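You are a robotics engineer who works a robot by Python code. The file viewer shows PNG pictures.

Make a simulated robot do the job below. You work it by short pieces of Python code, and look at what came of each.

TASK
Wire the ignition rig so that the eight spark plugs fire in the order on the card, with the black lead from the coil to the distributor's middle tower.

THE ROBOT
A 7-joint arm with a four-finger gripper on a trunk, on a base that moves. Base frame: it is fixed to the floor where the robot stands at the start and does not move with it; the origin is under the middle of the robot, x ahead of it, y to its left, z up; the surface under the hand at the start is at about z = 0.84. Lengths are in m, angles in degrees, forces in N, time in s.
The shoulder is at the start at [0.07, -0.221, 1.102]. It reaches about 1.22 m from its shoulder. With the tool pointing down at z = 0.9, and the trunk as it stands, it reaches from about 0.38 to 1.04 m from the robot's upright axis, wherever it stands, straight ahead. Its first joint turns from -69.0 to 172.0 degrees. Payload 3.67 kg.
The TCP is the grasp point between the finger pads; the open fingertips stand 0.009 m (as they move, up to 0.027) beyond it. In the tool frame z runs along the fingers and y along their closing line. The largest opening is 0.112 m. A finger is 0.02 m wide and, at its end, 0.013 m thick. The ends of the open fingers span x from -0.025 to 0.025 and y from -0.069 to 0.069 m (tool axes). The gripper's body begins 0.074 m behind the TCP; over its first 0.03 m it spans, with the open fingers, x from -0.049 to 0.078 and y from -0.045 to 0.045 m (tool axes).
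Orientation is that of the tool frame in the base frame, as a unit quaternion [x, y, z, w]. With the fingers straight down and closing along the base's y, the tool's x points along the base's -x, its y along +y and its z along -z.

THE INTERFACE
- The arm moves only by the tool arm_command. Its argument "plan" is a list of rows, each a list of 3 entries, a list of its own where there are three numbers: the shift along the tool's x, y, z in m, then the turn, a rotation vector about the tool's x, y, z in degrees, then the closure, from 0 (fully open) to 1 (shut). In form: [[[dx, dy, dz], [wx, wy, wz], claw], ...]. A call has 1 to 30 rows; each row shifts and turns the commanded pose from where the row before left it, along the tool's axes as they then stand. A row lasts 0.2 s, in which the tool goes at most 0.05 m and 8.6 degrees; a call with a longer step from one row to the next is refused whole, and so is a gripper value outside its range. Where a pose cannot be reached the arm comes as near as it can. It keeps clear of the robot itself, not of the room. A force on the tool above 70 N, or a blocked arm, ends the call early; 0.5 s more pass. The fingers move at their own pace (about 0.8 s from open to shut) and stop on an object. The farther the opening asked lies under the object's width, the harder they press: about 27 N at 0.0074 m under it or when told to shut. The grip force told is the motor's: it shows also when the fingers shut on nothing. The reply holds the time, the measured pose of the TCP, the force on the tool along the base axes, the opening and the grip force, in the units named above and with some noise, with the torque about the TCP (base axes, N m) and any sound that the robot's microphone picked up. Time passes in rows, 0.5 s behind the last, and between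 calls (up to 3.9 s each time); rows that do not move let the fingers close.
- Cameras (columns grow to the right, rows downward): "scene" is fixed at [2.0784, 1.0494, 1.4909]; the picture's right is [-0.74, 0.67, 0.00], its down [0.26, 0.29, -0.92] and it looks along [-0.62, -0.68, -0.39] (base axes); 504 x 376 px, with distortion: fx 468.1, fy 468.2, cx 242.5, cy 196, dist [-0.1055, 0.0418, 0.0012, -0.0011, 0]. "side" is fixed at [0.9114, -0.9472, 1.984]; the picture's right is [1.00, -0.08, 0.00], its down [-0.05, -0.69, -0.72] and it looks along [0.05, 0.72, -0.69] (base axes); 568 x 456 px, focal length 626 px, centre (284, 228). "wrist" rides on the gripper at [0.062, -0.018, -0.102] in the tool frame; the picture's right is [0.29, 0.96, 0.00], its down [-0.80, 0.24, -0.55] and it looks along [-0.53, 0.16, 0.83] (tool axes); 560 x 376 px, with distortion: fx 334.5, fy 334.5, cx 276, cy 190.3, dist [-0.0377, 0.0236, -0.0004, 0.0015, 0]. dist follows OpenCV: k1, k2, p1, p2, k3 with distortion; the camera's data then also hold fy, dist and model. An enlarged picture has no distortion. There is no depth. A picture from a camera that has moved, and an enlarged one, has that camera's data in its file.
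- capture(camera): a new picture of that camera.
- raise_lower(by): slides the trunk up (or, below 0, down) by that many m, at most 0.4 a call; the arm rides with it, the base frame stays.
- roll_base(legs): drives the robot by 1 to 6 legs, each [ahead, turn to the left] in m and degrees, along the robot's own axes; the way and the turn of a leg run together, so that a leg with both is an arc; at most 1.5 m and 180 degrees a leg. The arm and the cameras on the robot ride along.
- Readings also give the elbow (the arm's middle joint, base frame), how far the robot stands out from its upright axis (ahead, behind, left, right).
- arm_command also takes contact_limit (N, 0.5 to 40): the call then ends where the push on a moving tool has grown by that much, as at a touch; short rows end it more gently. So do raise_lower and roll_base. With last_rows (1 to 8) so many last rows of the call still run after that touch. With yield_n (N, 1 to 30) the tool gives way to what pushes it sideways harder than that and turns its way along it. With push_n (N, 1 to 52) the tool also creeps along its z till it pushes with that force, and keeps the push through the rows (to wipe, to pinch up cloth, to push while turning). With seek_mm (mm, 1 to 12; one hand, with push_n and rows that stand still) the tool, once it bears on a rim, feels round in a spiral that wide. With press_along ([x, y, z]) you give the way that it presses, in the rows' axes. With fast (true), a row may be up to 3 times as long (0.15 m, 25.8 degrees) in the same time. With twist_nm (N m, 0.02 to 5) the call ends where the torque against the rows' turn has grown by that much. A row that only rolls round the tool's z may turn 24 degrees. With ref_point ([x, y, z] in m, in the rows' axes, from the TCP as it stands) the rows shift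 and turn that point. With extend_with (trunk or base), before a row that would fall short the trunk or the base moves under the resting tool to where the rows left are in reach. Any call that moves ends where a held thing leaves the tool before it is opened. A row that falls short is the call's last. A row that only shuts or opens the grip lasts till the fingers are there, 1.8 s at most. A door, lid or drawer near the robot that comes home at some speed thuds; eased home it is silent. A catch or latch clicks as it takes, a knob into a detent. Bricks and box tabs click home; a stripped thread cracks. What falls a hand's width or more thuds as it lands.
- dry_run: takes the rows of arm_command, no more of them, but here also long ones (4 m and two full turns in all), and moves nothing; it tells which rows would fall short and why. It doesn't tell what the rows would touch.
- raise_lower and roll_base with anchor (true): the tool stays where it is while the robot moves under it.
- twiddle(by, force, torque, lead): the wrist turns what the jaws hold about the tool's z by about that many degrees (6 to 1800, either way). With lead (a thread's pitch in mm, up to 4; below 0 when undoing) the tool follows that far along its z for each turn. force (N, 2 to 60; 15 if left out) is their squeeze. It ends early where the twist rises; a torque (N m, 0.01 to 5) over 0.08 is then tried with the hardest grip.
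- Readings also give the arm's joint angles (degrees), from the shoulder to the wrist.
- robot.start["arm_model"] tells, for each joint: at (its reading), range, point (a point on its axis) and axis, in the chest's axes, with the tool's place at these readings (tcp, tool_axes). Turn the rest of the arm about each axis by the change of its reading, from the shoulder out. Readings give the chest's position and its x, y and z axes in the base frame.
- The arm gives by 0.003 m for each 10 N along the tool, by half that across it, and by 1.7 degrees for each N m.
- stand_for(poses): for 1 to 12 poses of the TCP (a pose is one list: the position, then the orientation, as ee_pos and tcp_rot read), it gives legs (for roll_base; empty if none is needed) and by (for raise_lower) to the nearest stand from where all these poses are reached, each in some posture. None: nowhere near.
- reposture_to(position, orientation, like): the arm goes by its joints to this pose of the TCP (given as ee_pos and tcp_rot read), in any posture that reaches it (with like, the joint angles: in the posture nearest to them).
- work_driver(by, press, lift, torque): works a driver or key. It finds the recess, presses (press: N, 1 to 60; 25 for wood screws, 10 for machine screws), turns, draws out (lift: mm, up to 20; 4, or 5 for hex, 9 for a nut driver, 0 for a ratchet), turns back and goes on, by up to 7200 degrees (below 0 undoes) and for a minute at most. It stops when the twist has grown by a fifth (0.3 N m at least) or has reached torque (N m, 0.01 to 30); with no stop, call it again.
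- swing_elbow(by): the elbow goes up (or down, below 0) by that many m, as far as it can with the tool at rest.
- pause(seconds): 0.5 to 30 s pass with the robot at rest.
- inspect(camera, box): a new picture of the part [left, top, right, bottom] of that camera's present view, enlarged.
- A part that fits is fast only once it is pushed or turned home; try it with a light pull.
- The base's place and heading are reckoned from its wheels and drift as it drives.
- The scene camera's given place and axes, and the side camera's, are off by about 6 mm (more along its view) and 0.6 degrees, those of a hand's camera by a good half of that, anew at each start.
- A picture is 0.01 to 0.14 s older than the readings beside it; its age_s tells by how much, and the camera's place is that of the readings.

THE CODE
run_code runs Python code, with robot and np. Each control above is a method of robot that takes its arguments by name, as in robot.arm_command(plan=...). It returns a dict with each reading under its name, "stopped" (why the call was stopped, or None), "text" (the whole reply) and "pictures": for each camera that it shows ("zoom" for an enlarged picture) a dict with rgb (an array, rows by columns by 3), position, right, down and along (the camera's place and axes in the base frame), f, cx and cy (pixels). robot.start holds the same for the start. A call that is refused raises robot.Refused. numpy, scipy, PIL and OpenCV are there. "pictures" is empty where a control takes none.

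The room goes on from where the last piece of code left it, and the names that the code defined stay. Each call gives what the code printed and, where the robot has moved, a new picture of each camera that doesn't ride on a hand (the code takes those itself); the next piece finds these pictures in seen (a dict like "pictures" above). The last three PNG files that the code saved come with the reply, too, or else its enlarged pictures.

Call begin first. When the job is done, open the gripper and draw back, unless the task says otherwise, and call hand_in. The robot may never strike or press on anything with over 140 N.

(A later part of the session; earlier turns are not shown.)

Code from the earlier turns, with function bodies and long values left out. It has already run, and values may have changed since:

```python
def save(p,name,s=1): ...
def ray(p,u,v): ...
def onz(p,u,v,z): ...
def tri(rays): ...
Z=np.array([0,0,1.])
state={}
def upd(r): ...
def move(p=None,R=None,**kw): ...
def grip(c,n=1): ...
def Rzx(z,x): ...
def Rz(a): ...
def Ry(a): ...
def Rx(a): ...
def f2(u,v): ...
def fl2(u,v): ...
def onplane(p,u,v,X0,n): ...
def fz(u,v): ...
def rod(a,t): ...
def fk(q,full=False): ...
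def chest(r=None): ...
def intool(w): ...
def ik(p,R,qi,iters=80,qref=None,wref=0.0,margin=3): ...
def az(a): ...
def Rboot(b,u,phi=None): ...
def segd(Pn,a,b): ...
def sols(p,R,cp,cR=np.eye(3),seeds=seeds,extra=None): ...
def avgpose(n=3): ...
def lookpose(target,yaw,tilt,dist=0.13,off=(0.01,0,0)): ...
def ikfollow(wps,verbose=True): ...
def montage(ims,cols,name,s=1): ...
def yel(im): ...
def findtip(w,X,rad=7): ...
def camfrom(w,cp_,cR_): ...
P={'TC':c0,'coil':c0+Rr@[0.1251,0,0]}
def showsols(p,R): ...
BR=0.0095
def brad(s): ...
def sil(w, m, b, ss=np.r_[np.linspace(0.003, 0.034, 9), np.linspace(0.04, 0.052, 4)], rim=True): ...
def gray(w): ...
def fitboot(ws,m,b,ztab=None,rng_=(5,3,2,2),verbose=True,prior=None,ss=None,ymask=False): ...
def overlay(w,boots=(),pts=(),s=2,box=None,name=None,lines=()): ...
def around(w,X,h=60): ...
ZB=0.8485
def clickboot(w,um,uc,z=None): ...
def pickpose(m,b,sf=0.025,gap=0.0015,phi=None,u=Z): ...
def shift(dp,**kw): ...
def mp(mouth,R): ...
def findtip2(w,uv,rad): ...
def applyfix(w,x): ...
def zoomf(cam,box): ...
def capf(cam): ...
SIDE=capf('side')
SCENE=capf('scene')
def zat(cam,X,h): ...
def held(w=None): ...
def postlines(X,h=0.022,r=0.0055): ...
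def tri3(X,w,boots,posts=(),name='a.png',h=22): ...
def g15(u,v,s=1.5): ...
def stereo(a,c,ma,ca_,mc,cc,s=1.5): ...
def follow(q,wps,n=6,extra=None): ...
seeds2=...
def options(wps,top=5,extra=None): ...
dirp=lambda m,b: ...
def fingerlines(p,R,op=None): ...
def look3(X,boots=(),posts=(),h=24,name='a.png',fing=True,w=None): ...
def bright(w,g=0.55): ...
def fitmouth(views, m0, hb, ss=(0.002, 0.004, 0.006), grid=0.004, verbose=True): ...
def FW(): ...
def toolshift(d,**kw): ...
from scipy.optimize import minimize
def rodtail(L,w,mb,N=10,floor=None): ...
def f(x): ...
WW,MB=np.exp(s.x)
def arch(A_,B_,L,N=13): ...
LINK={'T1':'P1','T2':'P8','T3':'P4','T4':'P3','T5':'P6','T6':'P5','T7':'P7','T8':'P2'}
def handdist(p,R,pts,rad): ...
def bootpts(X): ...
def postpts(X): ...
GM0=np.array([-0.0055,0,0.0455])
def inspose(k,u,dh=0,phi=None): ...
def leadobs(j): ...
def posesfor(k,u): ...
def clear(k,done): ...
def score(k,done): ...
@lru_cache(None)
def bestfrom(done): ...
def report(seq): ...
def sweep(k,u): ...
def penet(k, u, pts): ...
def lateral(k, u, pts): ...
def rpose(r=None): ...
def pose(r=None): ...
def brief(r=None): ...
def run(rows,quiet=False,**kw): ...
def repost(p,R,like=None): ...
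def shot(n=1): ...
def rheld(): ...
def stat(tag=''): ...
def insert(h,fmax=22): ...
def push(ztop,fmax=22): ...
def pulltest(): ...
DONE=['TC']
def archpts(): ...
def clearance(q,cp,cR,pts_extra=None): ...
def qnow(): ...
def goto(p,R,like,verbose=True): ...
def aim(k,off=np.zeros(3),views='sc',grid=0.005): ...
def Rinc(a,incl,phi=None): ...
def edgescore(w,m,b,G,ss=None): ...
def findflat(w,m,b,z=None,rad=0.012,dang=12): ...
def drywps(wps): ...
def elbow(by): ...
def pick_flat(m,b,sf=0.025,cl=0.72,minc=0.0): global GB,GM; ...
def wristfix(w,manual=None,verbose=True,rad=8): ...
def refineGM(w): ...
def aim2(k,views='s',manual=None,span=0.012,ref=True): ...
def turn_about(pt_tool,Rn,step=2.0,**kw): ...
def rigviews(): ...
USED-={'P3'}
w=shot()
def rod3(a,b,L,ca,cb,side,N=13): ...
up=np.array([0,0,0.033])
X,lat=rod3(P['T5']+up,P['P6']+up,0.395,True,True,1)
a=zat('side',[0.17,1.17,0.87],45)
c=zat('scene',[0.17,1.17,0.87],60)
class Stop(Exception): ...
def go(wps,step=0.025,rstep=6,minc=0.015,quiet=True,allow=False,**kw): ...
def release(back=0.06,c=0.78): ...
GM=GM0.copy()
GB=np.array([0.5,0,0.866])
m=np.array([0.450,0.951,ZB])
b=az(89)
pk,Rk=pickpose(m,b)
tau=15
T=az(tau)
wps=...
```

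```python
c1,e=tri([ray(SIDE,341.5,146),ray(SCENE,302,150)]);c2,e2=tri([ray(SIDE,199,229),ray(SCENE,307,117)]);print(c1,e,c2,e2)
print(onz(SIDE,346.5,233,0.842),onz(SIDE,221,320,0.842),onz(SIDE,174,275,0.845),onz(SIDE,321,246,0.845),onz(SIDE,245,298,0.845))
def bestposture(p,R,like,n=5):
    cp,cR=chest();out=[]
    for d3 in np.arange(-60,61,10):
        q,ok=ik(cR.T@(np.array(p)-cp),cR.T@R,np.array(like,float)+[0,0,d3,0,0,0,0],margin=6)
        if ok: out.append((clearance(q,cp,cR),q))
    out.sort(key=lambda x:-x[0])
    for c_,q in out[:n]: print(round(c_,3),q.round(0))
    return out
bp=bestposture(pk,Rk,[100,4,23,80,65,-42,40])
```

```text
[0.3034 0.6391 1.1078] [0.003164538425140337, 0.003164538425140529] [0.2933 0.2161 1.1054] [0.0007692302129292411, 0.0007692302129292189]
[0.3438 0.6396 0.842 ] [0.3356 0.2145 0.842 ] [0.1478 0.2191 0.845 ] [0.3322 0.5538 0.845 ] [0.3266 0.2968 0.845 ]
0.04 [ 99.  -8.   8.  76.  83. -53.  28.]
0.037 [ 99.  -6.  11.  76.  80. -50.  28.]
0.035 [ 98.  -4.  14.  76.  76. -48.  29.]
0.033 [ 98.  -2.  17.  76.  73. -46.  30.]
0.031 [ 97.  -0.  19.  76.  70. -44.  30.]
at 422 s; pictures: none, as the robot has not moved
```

```python
cardpts=np.array([[0.15+0.008*(y-0.215)/0.425+s*0.145,y,0.84+s*0.268] for y in np.linspace(0.215,0.642,16) for s in np.linspace(0,1,10)]+[[0.335-s*0.065,y,0.84+s*0.22] for y in (0.297,0.554) for s in np.linspace(0,1,8)])
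grip(0.72)
goto(pk+[0,0,0.42],Rk,[130,-8,10,88,75,-55,45])
go([(pk+[0,0,0.2],Rk),(pk+[0,0,0.06],Rk)])
w=shot();m,b=findflat(w,m,b,ZB)
w=pick_flat(m,b,0.025,minc=0.012)
```

```text
joint path clearance 0.196 zmin 1.259 q [138.  -7.  11.  93.  74. -59.  52.]
t 427.3 p [0.4493 0.9154 1.295 ] e [-0.   0.3 -0.7] F [ 0.3  0.1 -0.1] open 0.0313 q [137, -5, 13, 93, 72, -56, 53]  
clear 0.063 t 431.3 p [0.4481 0.9136 0.9364] e [-1.  -1.2  0.6] F [-0.2  0.   0.3] open 0.0313 q [105, -5, 13, 81, 78, -50, 30]  
flat boot [0.4493 0.9507 0.8485] az 89.0 score 0.45
clear 0.044 t 433.7 p [0.4489 0.9155 0.8956] e [ 0.1  0.6 -0. ] F [-0.  -0.5  1. ] open 0.0313 q [101, -5, 12, 78, 79, -50, 29]  
flat boot [0.45   0.9518 0.8485] az 88.7 score 0.43
clear 0.039 t 435.2 p [0.4482 0.916  0.8862] e [-0.8  0.   1.3] F [ 0.5 -0.   0.8] open 0.0313 q [99, -5, 12, 76, 78, -49, 29]  
flat boot [0.4497 0.9517 0.8485] az 88.6 score 0.41
t 438.6 p [0.4507 0.9142 0.8754] e [ 1.8 -1.6  0. ] F [0.1 1.3 1. ] open 0.0313 q [98, -5, 12, 76, 79, -49, 28]  stopped in row 5: the force on the tool changed by as much as was asked; the commanded pose now lies on the row's line, as far along as the tool got
flat boot [0.449  0.9518 0.8493] az 88.7 score 0.42
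corner z 0.8413 F 1.1 in tool [-0.0056 -0.0007  0.0447]
GM [-0.0056  0.      0.0447] open 0.018
at 442 s; pictures: scene, side, a.png
```

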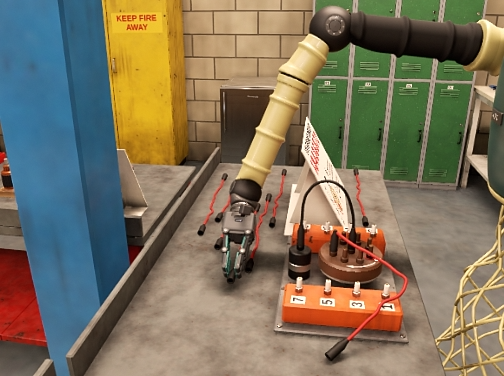

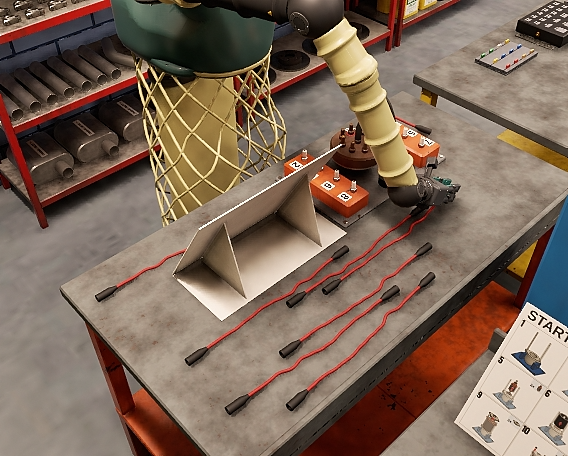

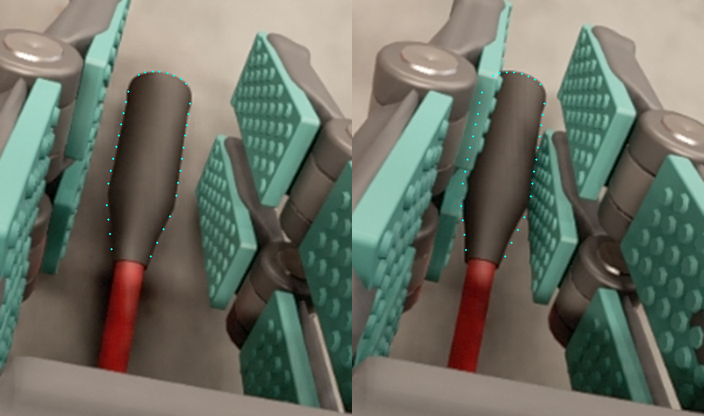

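```python
p,R=pose();ims=[]
for dp in ([0,-0.04,0.14],[0,-0.13,0.25],[0,-0.2,0.31],[0,-0.23,0.35]):
    go([(p+dp,R)],step=0.015);upd(robot.pause(seconds=1))
    ims.append(zat('side',[0.45,0.53,0.9],50)['rgb'][::1,:][40:416,84:484])
montage(ims,4,'a.png',0.8)
```

```text
clear 0.096 t 444.6 p [0.4483 0.8749 1.0365] e [-0.6 -0.5  0. ] F [-0.3 -0.2 -0.7] open 0.018 q [115, -2, 12, 88, 76, -52, 33]  
clear 0.124 t 448.0 p [0.4498 0.7847 1.1475] e [ 0.6 -0.7  0.8] F [-1.3  0.9  0.2] open 0.018 q [126, 3, 7, 94, 70, -58, 38]  
clear 0.144 t 451.0 p [0.4489 0.7155 1.2057] e [-0.1 -0.1 -0.6] F [-1.  -0.4 -0.1] open 0.018 q [131, 6, 2, 95, 65, -63, 42]  
clear 0.167 t 453.1 p [0.4487 0.6846 1.2459] e [-0.3 -0.7 -0.5] F [ 0.6  0.1 -0.5] open 0.018 q [135, 8, 0, 95, 62, -66, 44]
at 454 s; pictures: scene, side, a.png
```

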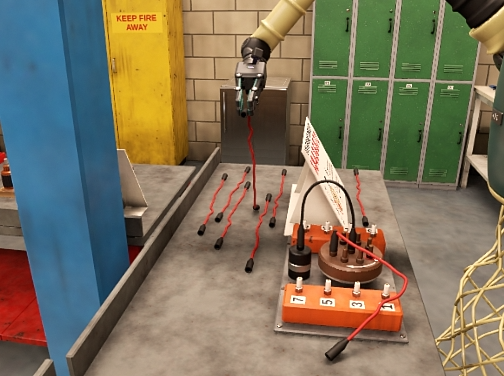

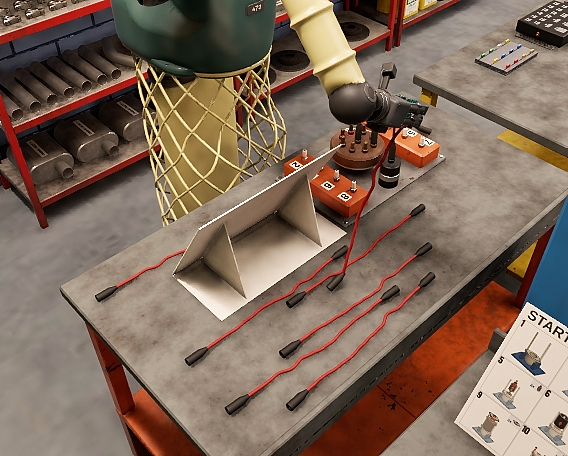

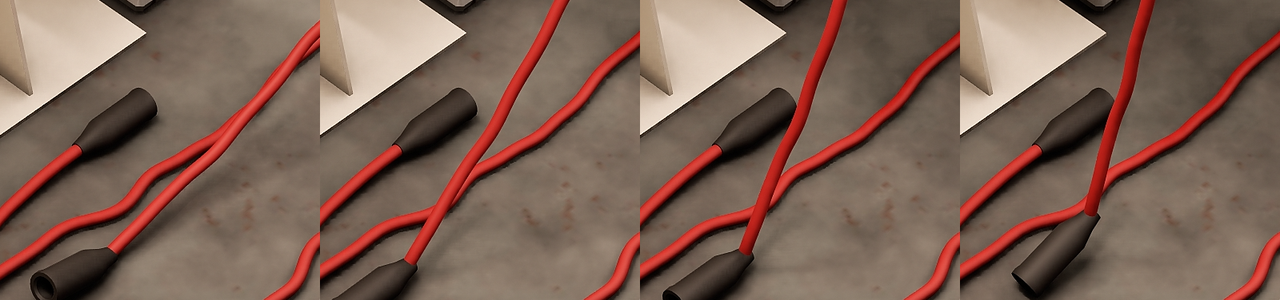

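```python
p,R=pose()
R=Rboot(az(88),Z)
wps=[(np.array([0.465,0.85,1.2]),R),(np.array([0.475,1.05,1.05]),R),(np.array([0.485,1.17,0.93]),R),(np.array([0.487,1.21,0.885]),R)]
print(follow(qnow(),wps))
go(wps,step=0.015)
r=shift([0,0,-0.015],step=0.002,contact_limit=2.5,quiet=True)
shift([0,0,0.001],quiet=True)
grip(0.7,2)
go([(pose()[0]+[0,0,0.03],R)],step=0.01,contact_limit=3)
go([(pose()[0]+[0,-0.1,0.36],R)],step=0.03)
save(zat('side',[0.48,0.95,0.86],110),'a.png',1.5)
```

```text
(np.float64(0.03704771688449271), np.float64(3.0), [array([129.,  -1.,  10.,  92.,  72., -57.,  45.]), array([112., -14.,  17.,  76.,  80., -46.,  43.]), array([ 94., -20.,  21.,  54.,  70., -39.,  52.]), array([ 84., -20.,  29.,  41.,  50., -35.,  63.])])
clear 0.039 t 466.0 p [0.4889 1.2105 0.8855] e [1.5 0.4 0.4] F [0.3 0.3 0.4] open 0.018 q [85, -20, 29, 43, 52, -35, 62]  
t 467.9 p [0.4876 1.2104 0.8754] e [0.2 0.3 0. ] F [-0.5  0.2  1.3] open 0.018 q [84, -20, 28, 41, 52, -36, 62]  stopped in row 7: the force on the tool changed by as much as was asked; the commanded pose now lies on the row's line, as far along as the tool got
clear 0.055 t 470.6 p [0.4873 1.2095 0.9062] e [-0.1 -0.5 -0.2] F [ 0.1 -0.1  0. ] open 0.0338 q [87, -18, 32, 45, 49, -33, 63]  
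clear 0.311 t 474.1 p [0.4886 1.1087 1.2671] e [ 1.  -1.   0.6] F [-0.5 -0.3  0.3] open 0.0338 q [122, -6, 37, 74, 49, -37, 74]
at 474 s; pictures: scene, side, a.png
```

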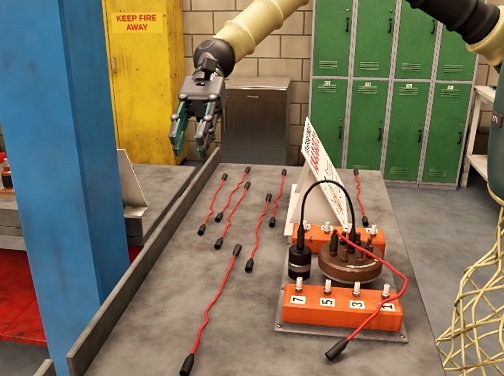

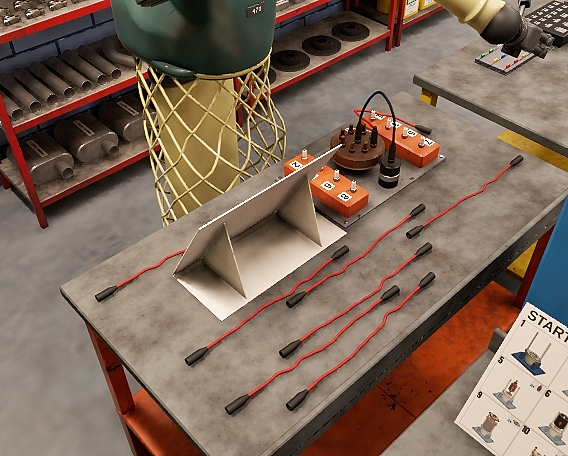

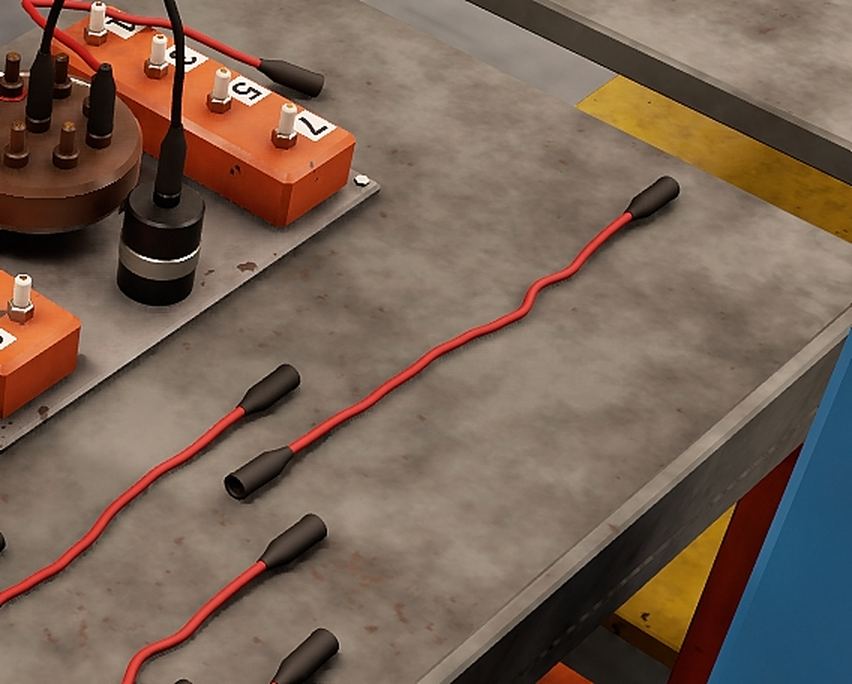

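```python
a=zat('side',[0.47,0.77,0.85],24);m=onz(SIDE,408.5,236,0.847);print(m)
m,b=findflat(a,m,az(-92),0.847,rad=0.015)
m[2]=ZB;pk,Rk=pickpose(m,b)
def laypath(k,tau,u=None,span=0.40):
    T=az(tau);u=tau+180 if u is None else u;E=P[k]*[1,1,0]+T*span
    def inc(s): return Rinc(tau+180+(u-tau-180)*s,55+35*s)
    out=[mp(E-0.03*T+Z*1.29,inc(0)),mp(E-0.06*T+Z*1.235,inc(0)),mp(E-0.17*T+Z*1.17,inc(0.3)),mp(E-0.28*T+Z*1.08,inc(0.7)),mp(P[k]+0.03*T+Z*0.06,inc(1)),mp(P[k]+Z*0.03,inc(1))]
    return out
lay=laypath('P6',19,190,0.40)
wps=[(pk+[0,0,0.3],Rk),(pk,Rk),(pk+[0,0.08,0.2],Rk),(pk+[0.01,0.2,0.45],Rk)]+lay+[inspose('P6',190)]
op=options(wps,4)
```

```text
[0.4683 0.7438 0.847 ]
flat boot [0.4682 0.7446 0.847 ] az -93.9 score 0.35
at 474 s; pictures: 695_zoom.png
```

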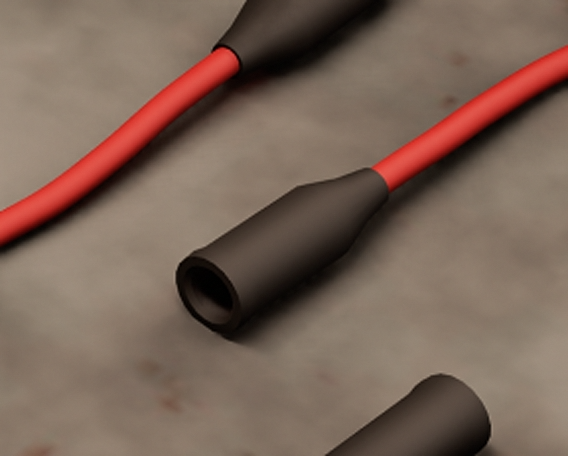

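```python
def diag(wps):
    for i,(p,R) in enumerate(wps):
        s=sols(p,R,*chest(),seeds=seeds2[::2]);print(i,p.round(3),len(s),[(round(float(c_),3),q.round(0).astype(int).tolist()) for c_,q in s[:2]])
diag(wps)
```

```text
0 [0.471 0.78  1.176] 12 [(0.179, [113, -10, 38, 68, -72, -107, -31]), (0.179, [119, -20, 21, 68, -55, -96, -37])]
1 [0.471 0.78  0.876] 12 [(0.05, [83, -12, 40, 48, -88, -103, -27]), (0.05, [83, -12, 41, 48, -89, -104, -27])]
2 [0.471 0.86  1.076] 12 [(0.179, [103, -20, 33, 54, -68, -106, -31]), (0.179, [103, -20, 33, 55, 112, 106, 149])]
3 [0.481 0.98  1.326] 0 []
4 [0.569 0.848 1.335] 10 [(0.359, [128, -15, 11, 51, 0, -81, -1]), (0.359, [123, -5, 35, 51, -26, -83, 11])]
5 [0.541 0.839 1.28 ] 10 [(0.307, [130, -15, 11, 62, 1, -72, -1]), (0.307, [110, 9, 70, 62, -63, -90, 28])]
6 [0.429 0.801 1.214] 10 [(0.186, [136, 3, 31, 95, -34, -46, 27]), (0.186, [113, 23, 67, 95, 106, 72, -131])]
7 [0.315 0.763 1.12 ] 10 [(0.087, [128, 21, 42, 121, -96, -42, 83]), (0.087, [112, 32, 61, 121, 77, 61, -101])]
8 [0.222 0.733 1.029] 10 [(0.061, [111, 30, 47, 136, -136, -61, 111]), (0.061, [138, -20, 13, 136, 3, 31, 11])]
9 [0.194 0.724 0.999] 10 [(0.053, [129, -4, 19, 138, 20, 41, -18]), (0.053, [133, -19, 13, 138, 6, 37, 7])]
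10 [0.194 0.724 0.948] 10 [(0.048, [125, -17, 12, 135, 8, 42, 3]), (0.048, [98, 32, 48, 135, -147, -67, 112])]
at 474 s; pictures: none, as the robot has not moved
```

```python
wps=[(pk+[0,0,0.3],Rk),(pk,Rk),(pk+[0,0.06,0.17],Rk),mp([0.49,0.93,1.30],Rinc(-110,45))]+lay+[inspose('P6',190)]
op=options(wps,4)
o=op[0]
goto(pk+[0,0,0.38],Rk,o[2])
go([(pk+[0,0,0.18],Rk),(pk+[0,0,0.06],Rk)])
assert drywps(wps[1:])
w=shot();m,b=findflat(w,m,b,ZB)
w=pick_flat(m,b,0.025,minc=0.012)
```

```text
0.048 6 [ 113.  -10.   38.   68.  -72. -107.  -31.] -> [ 112.   16.   31.  135. -150.  -55.  134.]
0.048 3 [119. -20.  22.  68. -56. -96. -37.] -> [126. -20.  11. 135.   6.  41.   7.]
joint path clearance 0.115 zmin 1.169 q [ 119.   -9.   40.   69.  -70. -110.  -35.]
t 478.3 p [0.47   0.7796 1.2559] e [-0.7 -0.9  0.2] F [-0.8 -0.   0.3] open 0.0338 q [119, -9, 39, 69, -70, -110, -35]  
clear 0.088 t 481.8 p [0.4707 0.782  0.9369] e [0.  1.3 1. ] F [0.6 0.4 0. ] open 0.0338 q [95, -17, 27, 55, -71, -97, -28]  
dry: 15 every row is in reach
flat boot [0.4618 0.7467 0.8485] az -94.3 score 0.42
clear 0.061 t 485.2 p [0.4645 0.7834 0.8947] e [ 0.   0.7 -0.8] F [ 0.4 -0.1 -1.1] open 0.0317 q [91, -18, 25, 53, -71, -96, -27]  
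flat boot [0.4619 0.7473 0.8485] az -94.6 score 0.40
clear 0.055 t 486.8 p [0.4645 0.7816 0.8846] e [-0.3 -1.2 -0. ] F [0.2 0.4 0.1] open 0.0317 q [90, -18, 24, 51, -71, -96, -28]  
flat boot [0.4623 0.7472 0.8485] az -94.5 score 0.40
t 489.5 p [0.4659 0.7808 0.8745] e [ 0.8 -2.2  0. ] F [-0.2  0.1  0.2] open 0.0317 q [88, -18, 24, 50, -71, -96, -28]  stopped in row 6: the force on the tool changed by as much as was asked; the commanded pose now lies on the row's line, as far along as the tool got
flat boot [0.4622 0.7477 0.8484] az -94.7 score 0.39
corner z 0.8404 F 1.5 in tool [-0.0058  0.0001  0.0443]
GM [-0.0058  0.      0.0443] open 0.0178
at 493 s; pictures: scene, side, a.png
```

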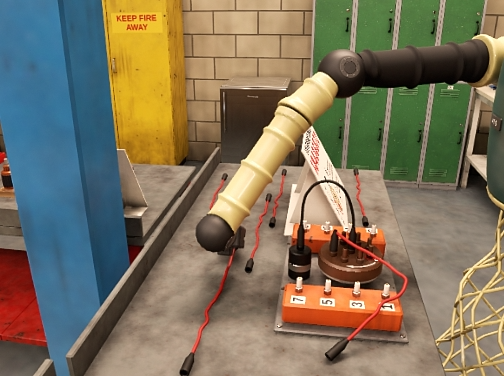

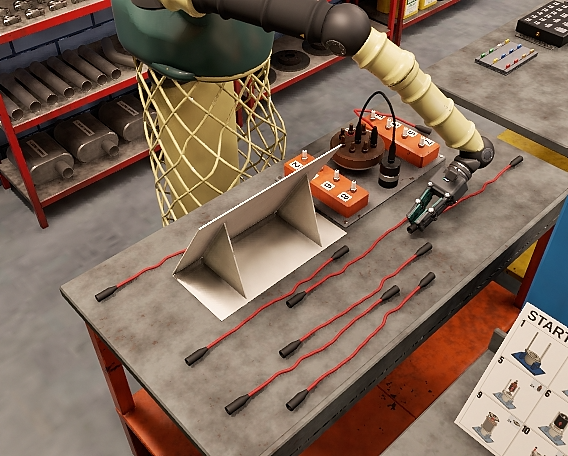

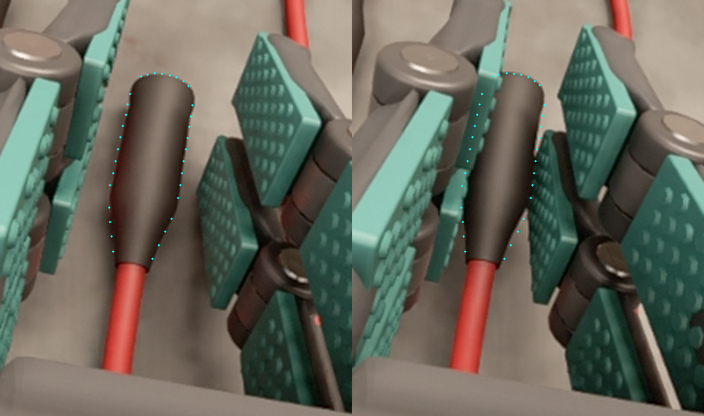

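```python
lay=laypath('P6',19,190,0.40)
p,R=pose()
go([(p+[0,0.06,0.15],R),mp([0.49,0.93,1.30],Rinc(-110,45)),lay[0]],step=0.012,rstep=3)
upd(robot.pause(seconds=6))
a0=capf('side')
go(lay[1:],step=0.012,rstep=3,contact_limit=4)
go([mp(P['P6']+[0,0,0.009],Rinc(190,90))],step=0.01,contact_limit=4)
d=aim2('P6',views='sc')
save(a0,'b.png')
```

```text
clear 0.358 t 506.9 p [0.5679 0.8489 1.3369] e [-0.7  0.5  1.8] F [-0.4 -0.  -0.6] open 0.0178 q [120, -2, 46, 51, -36, -86, 16]  
clear 0.054 t 539.8 p [0.1941 0.7244 0.9986] e [0.1 0.6 0. ] F [-0.6  0.4 -0.3] open 0.0185 q [131, -10, 17, 138, 15, 39, -7]  
clear 0.052 t 541.1 p [0.1948 0.724  0.9774] e [ 0.7  0.3 -0.2] F [-0.  -0.5 -0.8] open 0.0185 q [128, -11, 16, 137, 14, 41, -7]  
wrist fix mm [ 1.9 -1.7 -0.9] {'T5': [0.1, 0.2], 'T6': [-0.2, -0.2], 'P4': [0.0, -0.0]}
in-hand shift along, side mm 0.4 -1.0 score 0.96
wrist-only mm [ 2.3 -2.6  7.6] | joint [ 2.  -2.7  7.2] adj [ 0.   0.  -0.5] score 0.82
at 542 s; pictures: scene, side, a.png, b.png
```

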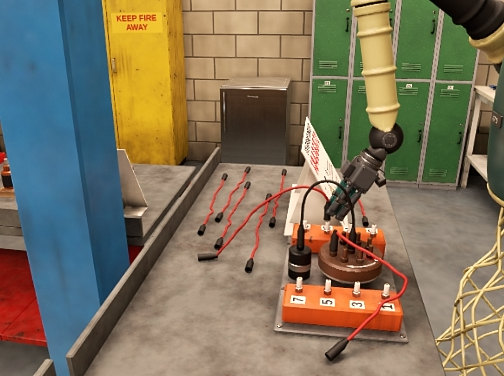

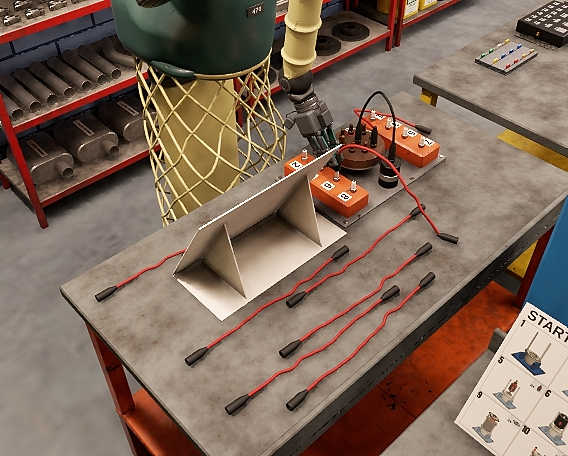

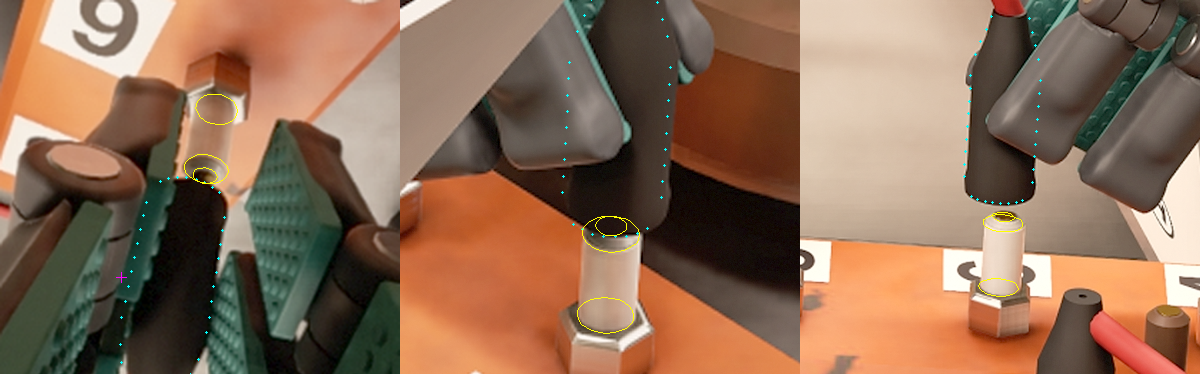

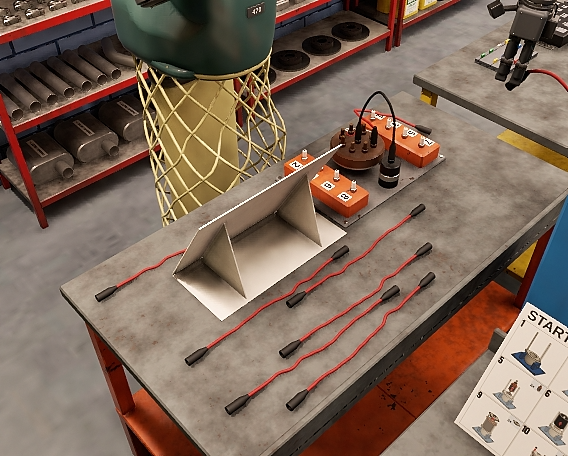

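```python
shift([-0.0021,0.0024,0],quiet=True)
ok=insert(d[2])
if ok and pulltest():
    release()
    USED|={'P6'}
    go([(pose()[0]+[-0.01,0.0,0.10],pose()[1])],step=0.015,contact_limit=3)
a=zat('side',[0.42,0.78,0.9],75);c=zat('scene',[0.42,0.78,0.92],90);save(a,'a.png',1.5);save(c,'b.png',1.5)
```

```text
entry mouth [0.2188 0.7303 0.9313] F [ 1.  -2.   0.6] open 0.0185  
heard snap
6:1,-2,1 7:0,-2,0 9:2,-3,3 11:0,-4,4 13:2,-2,2 14:1,-2,3 14:2,-3,5 17:1,-3,8 18:-0,-2,10 19:0,-2,9 20:0,-3,9 SNAP
pull [(-0.0, 4.6), (-0.0, -2.1), (0.0, -4.2)]
open mouth [0.219  0.7308 0.9149] F [ 0.1 -0.1  0.1] open 0.0245  
back mouth [0.1885 0.7259 0.9666] F [-0.3 -0.2  0.3] open 0.0245  
Traceback (most recent call last):
  File "code83", line 7, in <module>
    go([(pose()[0]+[-0.01,0.0,0.10],pose()[1])],step=0.015,contact_limit=3)
    ~~^^^^^^^^^^^^^^^^^^^^^^^^^^^^^^^^^^^^^^^^^^^^^^^^^^^^^^^^^^^^^^^^^^^^^
  File "code74", line 7, in go
    r=move(p,R,step=step,rstep=rstep,quiet=True,**kw)
  File "code6", line 31, in move
    def move(p=None,R=None,**kw): return path([(p,R)],**kw)
                                         ~~~~^^^^^^^^^^^^^^
  File "code6", line 29, in path
    if 'every row is in reach' not in t: raise RuntimeError(t)
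                                         ^^^^^^^^^^^^^^^^^^^^^
RuntimeError: would fall short: row 3, 4, 5, 6, 7 (row 3: joint 4 at its end (1 is at the shoulder); short by 0.006 m and 0.0 degrees; the last pose is in reach with the trunk moved by -0.25 m; with extend_with the robot looks for a place from which the rows are in reach)
at 559 s; pictures: scene, side
```

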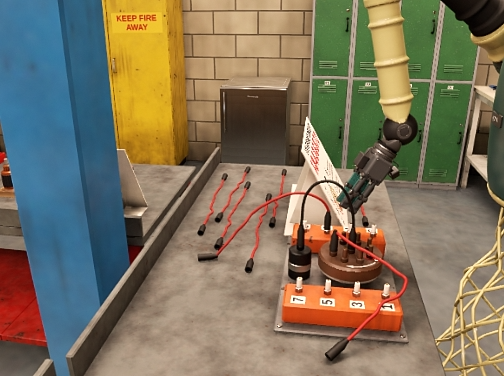

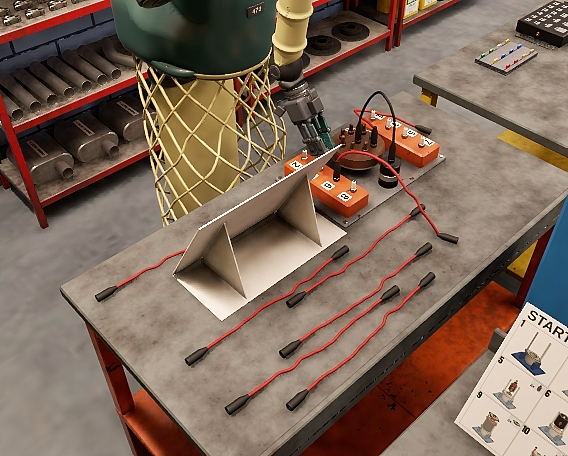

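```python
go([(pose()[0]+[-0.005,0.0,0.08],Rinc(190,72)),(pose()[0]+[0.02,0.03,0.26],Rinc(190,55))],step=0.015,contact_limit=3)
a=zat('side',[0.42,0.78,0.9],75);c=zat('scene',[0.42,0.78,0.92],90);save(a,'a.png',1.5);save(c,'b.png',1.5)
```

```text
clear 0.176 t 570.3 p [0.1839 0.7511 1.261 ] e [ 1.3  0.1 -1.1] F [-0.1  0.3  0.9] open 0.0245 q [164, -9, 20, 124, 5, -42, 7]
at 570 s; pictures: scene, side, a.png, b.png
```

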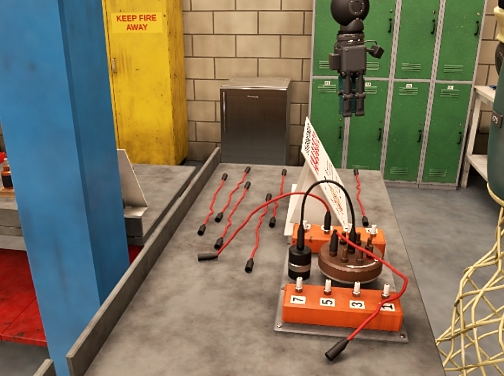

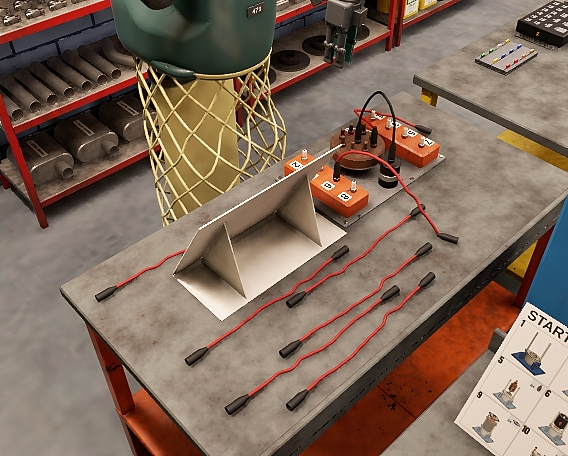

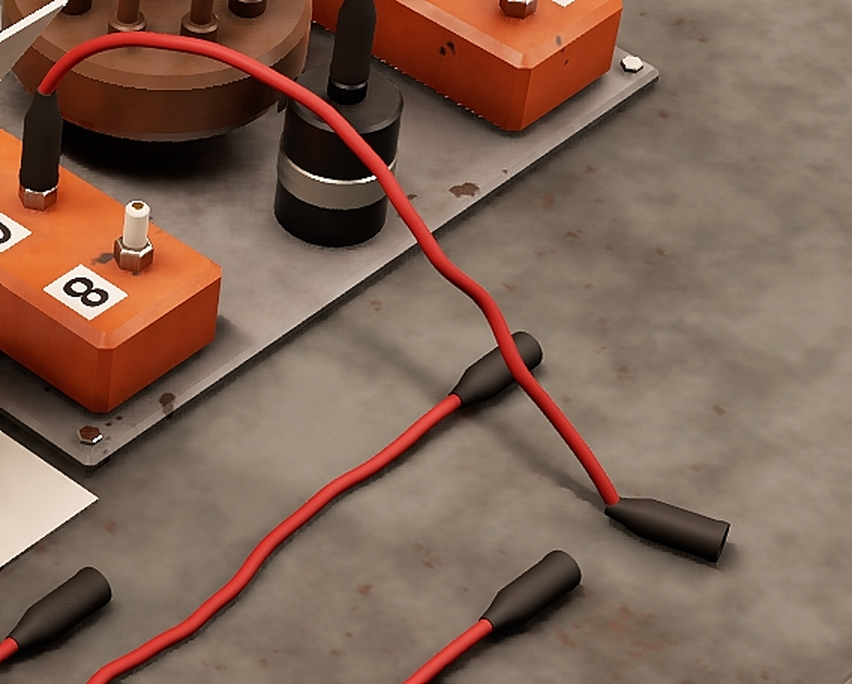

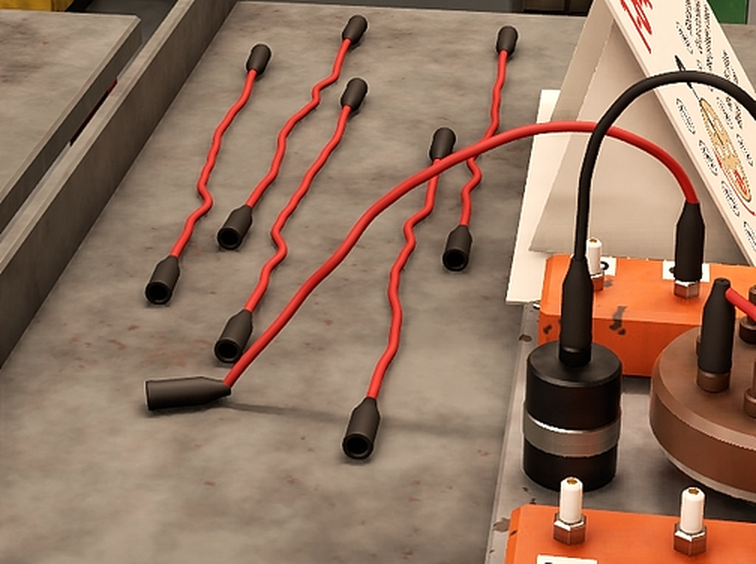

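```python
USED|={'P6'}
mt,bt,a2,c2=stereo(a,c,(722,543),(608,510),(147,395),(230,388))
bt[2]=0;bt/=np.linalg.norm(bt);mt[2]=ZB
def vpose(m,b,s=0.020):
    R=Rboot(b,Z,90);return m-b*s-Z*(BR-0.0015)+Z*0.027,R
pk,Rk=vpose(mt,bt)
op=options([(pk+[0,0,0.35],Rk),(pk,Rk),(pk+[-0.05,0,0.15],Rk)],3)
grip(0.68)
go([(np.array([0.33,0.78,1.28]),pose()[1])])
goto(pk+[0,0,0.38],Rk,op[0][2])
go([(pk+[0,0,0.06],Rk)])
w=shot();m,b=findflat(w,mt,bt,ZB);overlay(w,[(m,b)],name='a.png',s=1.2)
```

```text
rough [0.569  0.8196 0.8473] [0.5178 0.8012 0.8458] 0.0544 [0.0004 0.0004] [0.0004 0.0004]
boot m [0.5692 0.8191 0.8463] b [ 0.9522  0.3055 -0.0005] n [32, 31] med res 0.06
0.103 26 [116.   8.  51.  68. 129.  72.  26.] -> [108.   8.  45.  77. 122.  56.  33.]
0.079 31 [109.  13.  65.  68. 115.  79.  31.] -> [100.  14.  59.  77. 107.  65.  38.]
0.124 20 [122.   3.  38.  68. 144.  66.  19.] -> [114.   1.  32.  77. 139.  48.  25.]
clear 0.171 t 572.8 p [0.3283 0.7799 1.2809] e [-1.4 -0.1  0.7] F [-0.2  0.9 -0.7] open 0.0356 q [152, -10, 16, 103, 3, -53, 7]  
joint path clearance 0.167 zmin 1.248 q [117.   8.  52.  67. 130.  74.  25.]
t 577.4 p [0.5501 0.8123 1.247 ] e [-0.1 -0.7 -0.5] F [ 0.5  0.3 -0.5] open 0.0356 q [118, 8, 52, 67, 129, 74, 25]  
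clear 0.143 t 580.5 p [0.5503 0.8121 0.9274] e [ 0.1 -0.7 -0.1] F [0.6 0.1 0.3] open 0.0356 q [97, 4, 45, 63, 121, 56, 27]  
flat boot [0.5607 0.82   0.8485] az 18.2 score 0.42
at 581 s; pictures: scene, side, a.png
```

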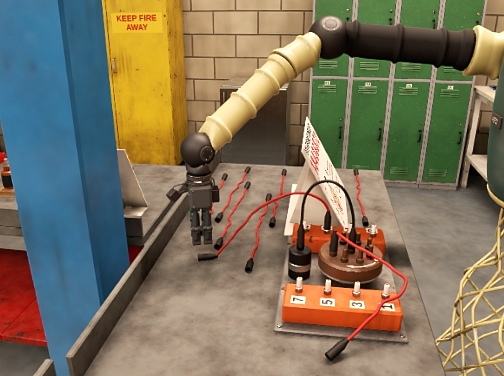

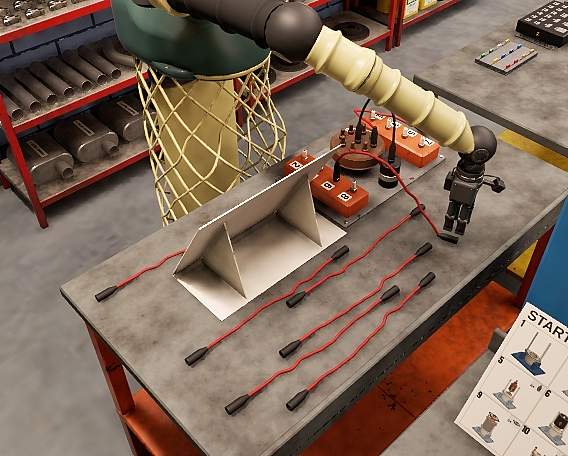

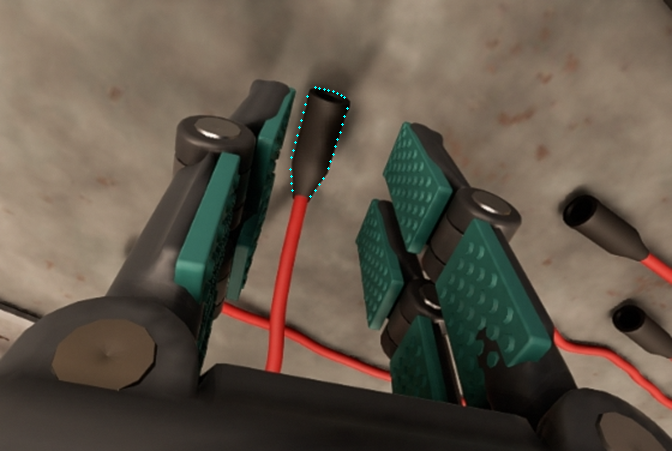

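```python
def pick_vert(m,b,s=0.015):
    global GM,GB
    p,R=vpose(m,b,s);go([(p+[0,0,0.02],R)],step=0.01,contact_limit=4,minc=0.01)
    w=shot();m,b=findflat(w,m,b,rad=0.008)
    p,R=vpose(m,b,s);move(p+[0,0,0.007],R,quiet=True,step=0.01,check=False)
    r=move(p+[0,0,-0.008],R,step=0.002,contact_limit=2.5,quiet=True,check=False)
    assert r['stopped'];print('tip z',round(pose()[0][2]-0.027,4));shift([0,0,0.0012],quiet=True)
    p,R=pose();m=m.copy();m[2]=p[2]-0.027+0.008;GM=R.T@(m-p);GM[1]=0;GB=np.array([1.,0,0]);grip(1.0,2);print('open',state['r']['opening'])
pick_vert(m,b)
ua=np.degrees(np.arctan2(b[1],b[0]));m0=held()[0]
ims=[]
def jview():
    upd(robot.pause(seconds=1));X=held()[0]-0.1*az(ua)+[0,0,0.06];return zat('scene',X,80)
ims.append(jview())
for dp,inc in (([0,0,0.12],0),([-0.06,-0.02,0.12],35),([-0.06,-0.02,0.12],0),([-0.02,0,0.16],-30),([-0.1,-0.03,0.10],0)):
    go([mp(m0+dp,Rinc(ua,inc,90))],step=0.012,rstep=4,contact_limit=4);ims.append(jview())
montage(ims,3,'a.png',0.85)
```

```text
clear 0.116 t 583.0 p [0.5468 0.8147 0.8857] e [ 0.2 -0.5 -1.4] F [-0.1 -0.4  0. ] open 0.0356 q [94, 4, 45, 61, 120, 55, 27]  
flat boot [0.5611 0.8206 0.8485] az 18.2 score 0.40
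t 586.1 p [0.547  0.8162 0.8684] e [ 0.1  0.2 -0. ] F [-0.3 -0.4  0.1] open 0.0356 q [92, 3, 45, 59, 120, 54, 26]  stopped in row 6: the force on the tool changed by as much as was asked; the commanded pose now lies on the row's line, as far along as the tool got
tip z 0.8414
open 0.018
clear 0.184 t 593.9 p [0.5464 0.8163 0.9885] e [-0.4  0.2 -0.9] F [-0.8 -0.  -0.1] open 0.018 q [102, 6, 48, 66, 121, 59, 28]  
clear 0.151 t 597.4 p [0.5008 0.7996 0.9938] e [ 0.8 -0.5 -0.8] F [ 0.8 -0.5  0.1] open 0.018 q [92, -2, 49, 41, 134, 100, 16]  
clear 0.169 t 600.7 p [0.4863 0.7951 0.9889] e [-0.5 -0.7 -0.6] F [ 0.6 -0.  -0.4] open 0.018 q [106, 10, 45, 80, 119, 54, 35]  
clear 0.149 t 604.7 p [0.519  0.8141 1.0199] e [-0.6  0.4  0.3] F [ 0.1 -0.6 -0.1] open 0.018 q [118, 4, 29, 93, 81, 20, 79]  
clear 0.145 t 609.9 p [0.4472 0.7877 0.9693] e [ 0.2  1.4 -0.2] F [-0.  -0.4 -0.4] open 0.018 q [109, 10, 40, 86, 119, 48, 38]
at 611 s; pictures: scene, side, a.png
```

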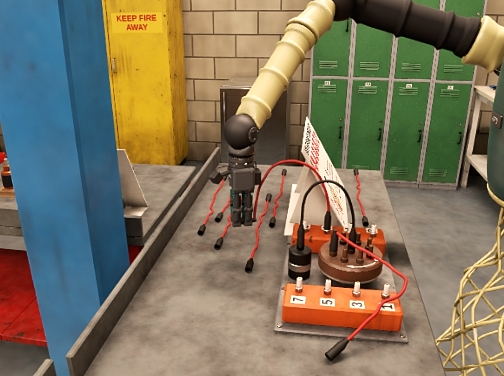

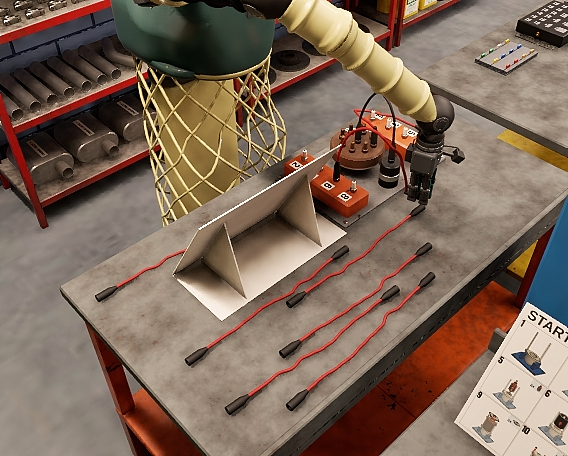

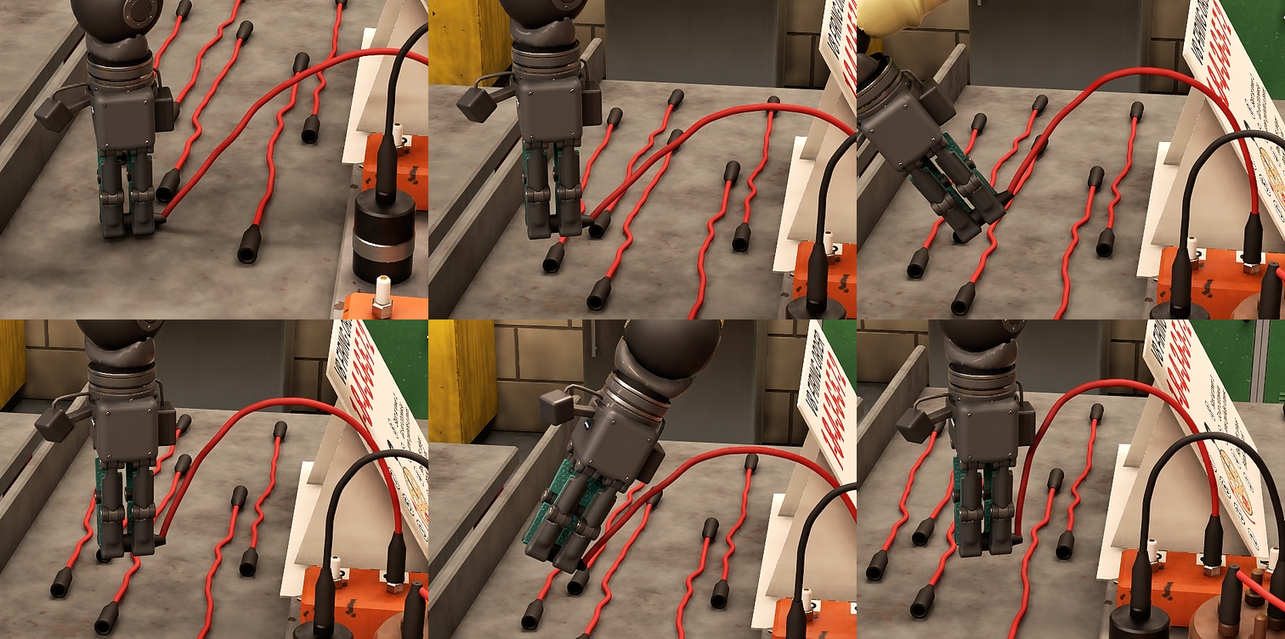

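```python
ims=[]
def jview():
    upd(robot.pause(seconds=1));X=held()[0]-0.1*az(ua)+[0,0,0.02];return zat('scene',X,90)
for dp,inc in (([-0.06,-0.02,0.28],0),([-0.06,-0.02,0.28],15),([-0.06,-0.02,0.28],32),([-0.06,-0.02,0.28],0),([-0.06,-0.02,0.2],0),([-0.06,-0.02,0.12],0)):
    go([mp(m0+dp,Rinc(ua,inc,90))],step=0.012,rstep=3,contact_limit=4);ims.append(jview())
montage(ims,3,'a.png',0.85)
```

```text
clear 0.206 t 618.8 p [0.4865 0.7967 1.1493] e [-0.3  0.6 -0.2] F [0.3 0.2 0.2] open 0.018 q [118, 11, 47, 82, 127, 62, 32]  
clear 0.208 t 621.4 p [0.4927 0.7985 1.153 ] e [0.7 0.8 0.2] F [ 0.2 -0.4 -0.3] open 0.018 q [113, 7, 48, 69, 135, 80, 24]  
clear 0.209 t 624.4 p [0.4977 0.8008 1.1561] e [-1.   1.   1.4] F [ 0.5 -0.2  0.6] open 0.018 q [106, 1, 48, 52, 140, 101, 18]  
clear 0.207 t 628.1 p [0.4871 0.7961 1.1502] e [0.1 0.1 0.5] F [-0.2  0.2  0. ] open 0.018 q [118, 11, 46, 82, 127, 62, 31]  
clear 0.19 t 633.0 p [0.4877 0.7978 1.0721] e [0.7 1.4 2. ] F [ 0.8 -0.4  0.7] open 0.018 q [113, 10, 44, 81, 125, 57, 32]  
clear 0.174 t 637.7 p [0.4868 0.7962 0.9904] e [-0.   0.2  0.6] F [0.3 0.1 0.4] open 0.018 q [108, 9, 42, 80, 122, 52, 34]
at 639 s; pictures: scene, side, a.png
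```

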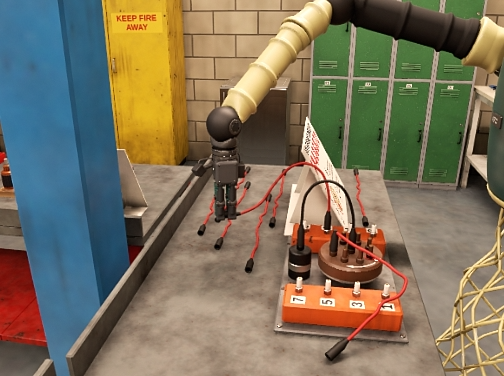

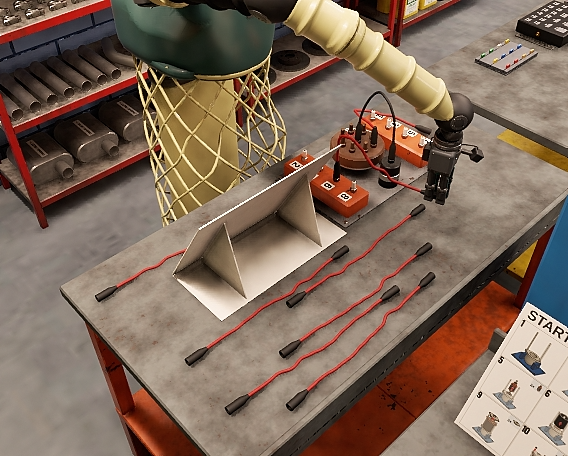

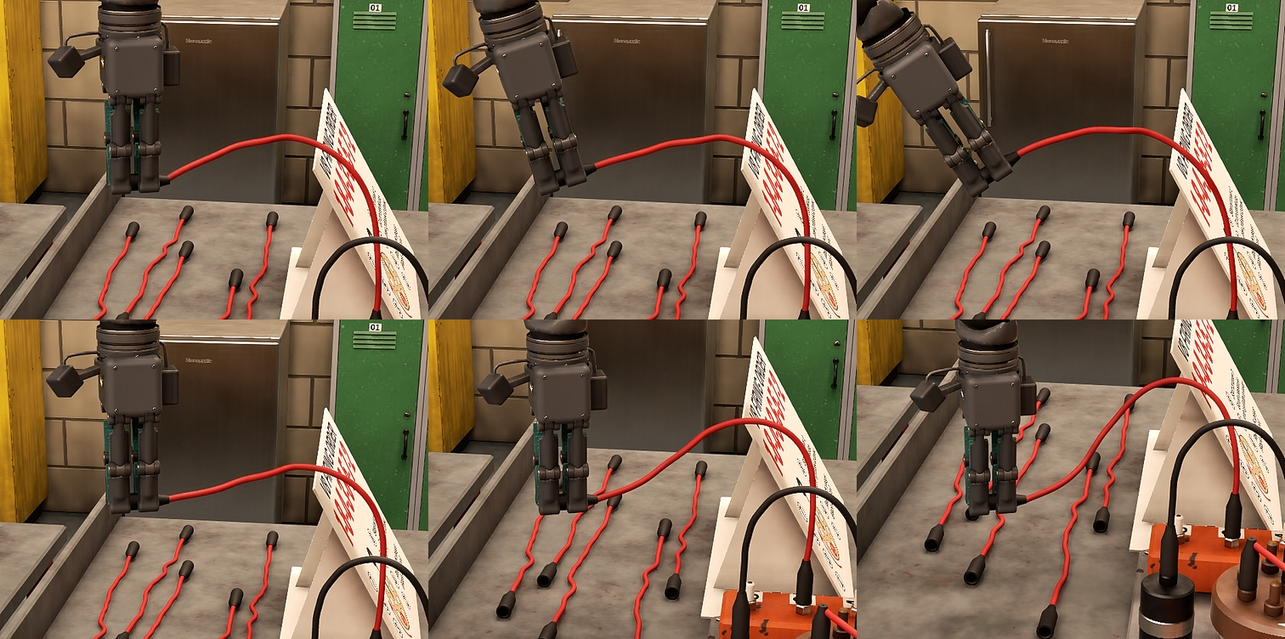

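```python
mg=m0+az(ua)*0.02
go([mp(mg+[0,0,0.03],Rinc(ua,0,90)),mp(mg+[0,0,0.001],Rinc(ua,0,90))],step=0.01,contact_limit=3,allow=True)
ims=[jview()]
grip(0.76,2);upd(robot.pause(seconds=2));ims.append(jview())
go([(pose()[0]+[0,0,0.08],pose()[1])],step=0.01,contact_limit=3);upd(robot.pause(seconds=2))
a=zat('side',mg,40);c=zat('scene',mg-0.08*az(ua)+[0,0,0.04],70);ims.append(c)
montage(ims,3,'a.png',0.85)
```

```text
clear 0.106 t 645.7 p [0.5656 0.8235 0.8714] e [-0.2  1.   0.6] F [ 0.1 -0.7 -1.2] open 0.018 q [92, 1, 44, 54, 123, 55, 23]  
clear 0.163 t 654.3 p [0.5664 0.8237 0.952 ] e [0.4 1.  1. ] F [-0.1 -0.4  0. ] open 0.0264 q [98, 3, 45, 59, 125, 58, 24]
at 656 s; pictures: scene, side, a.png
```

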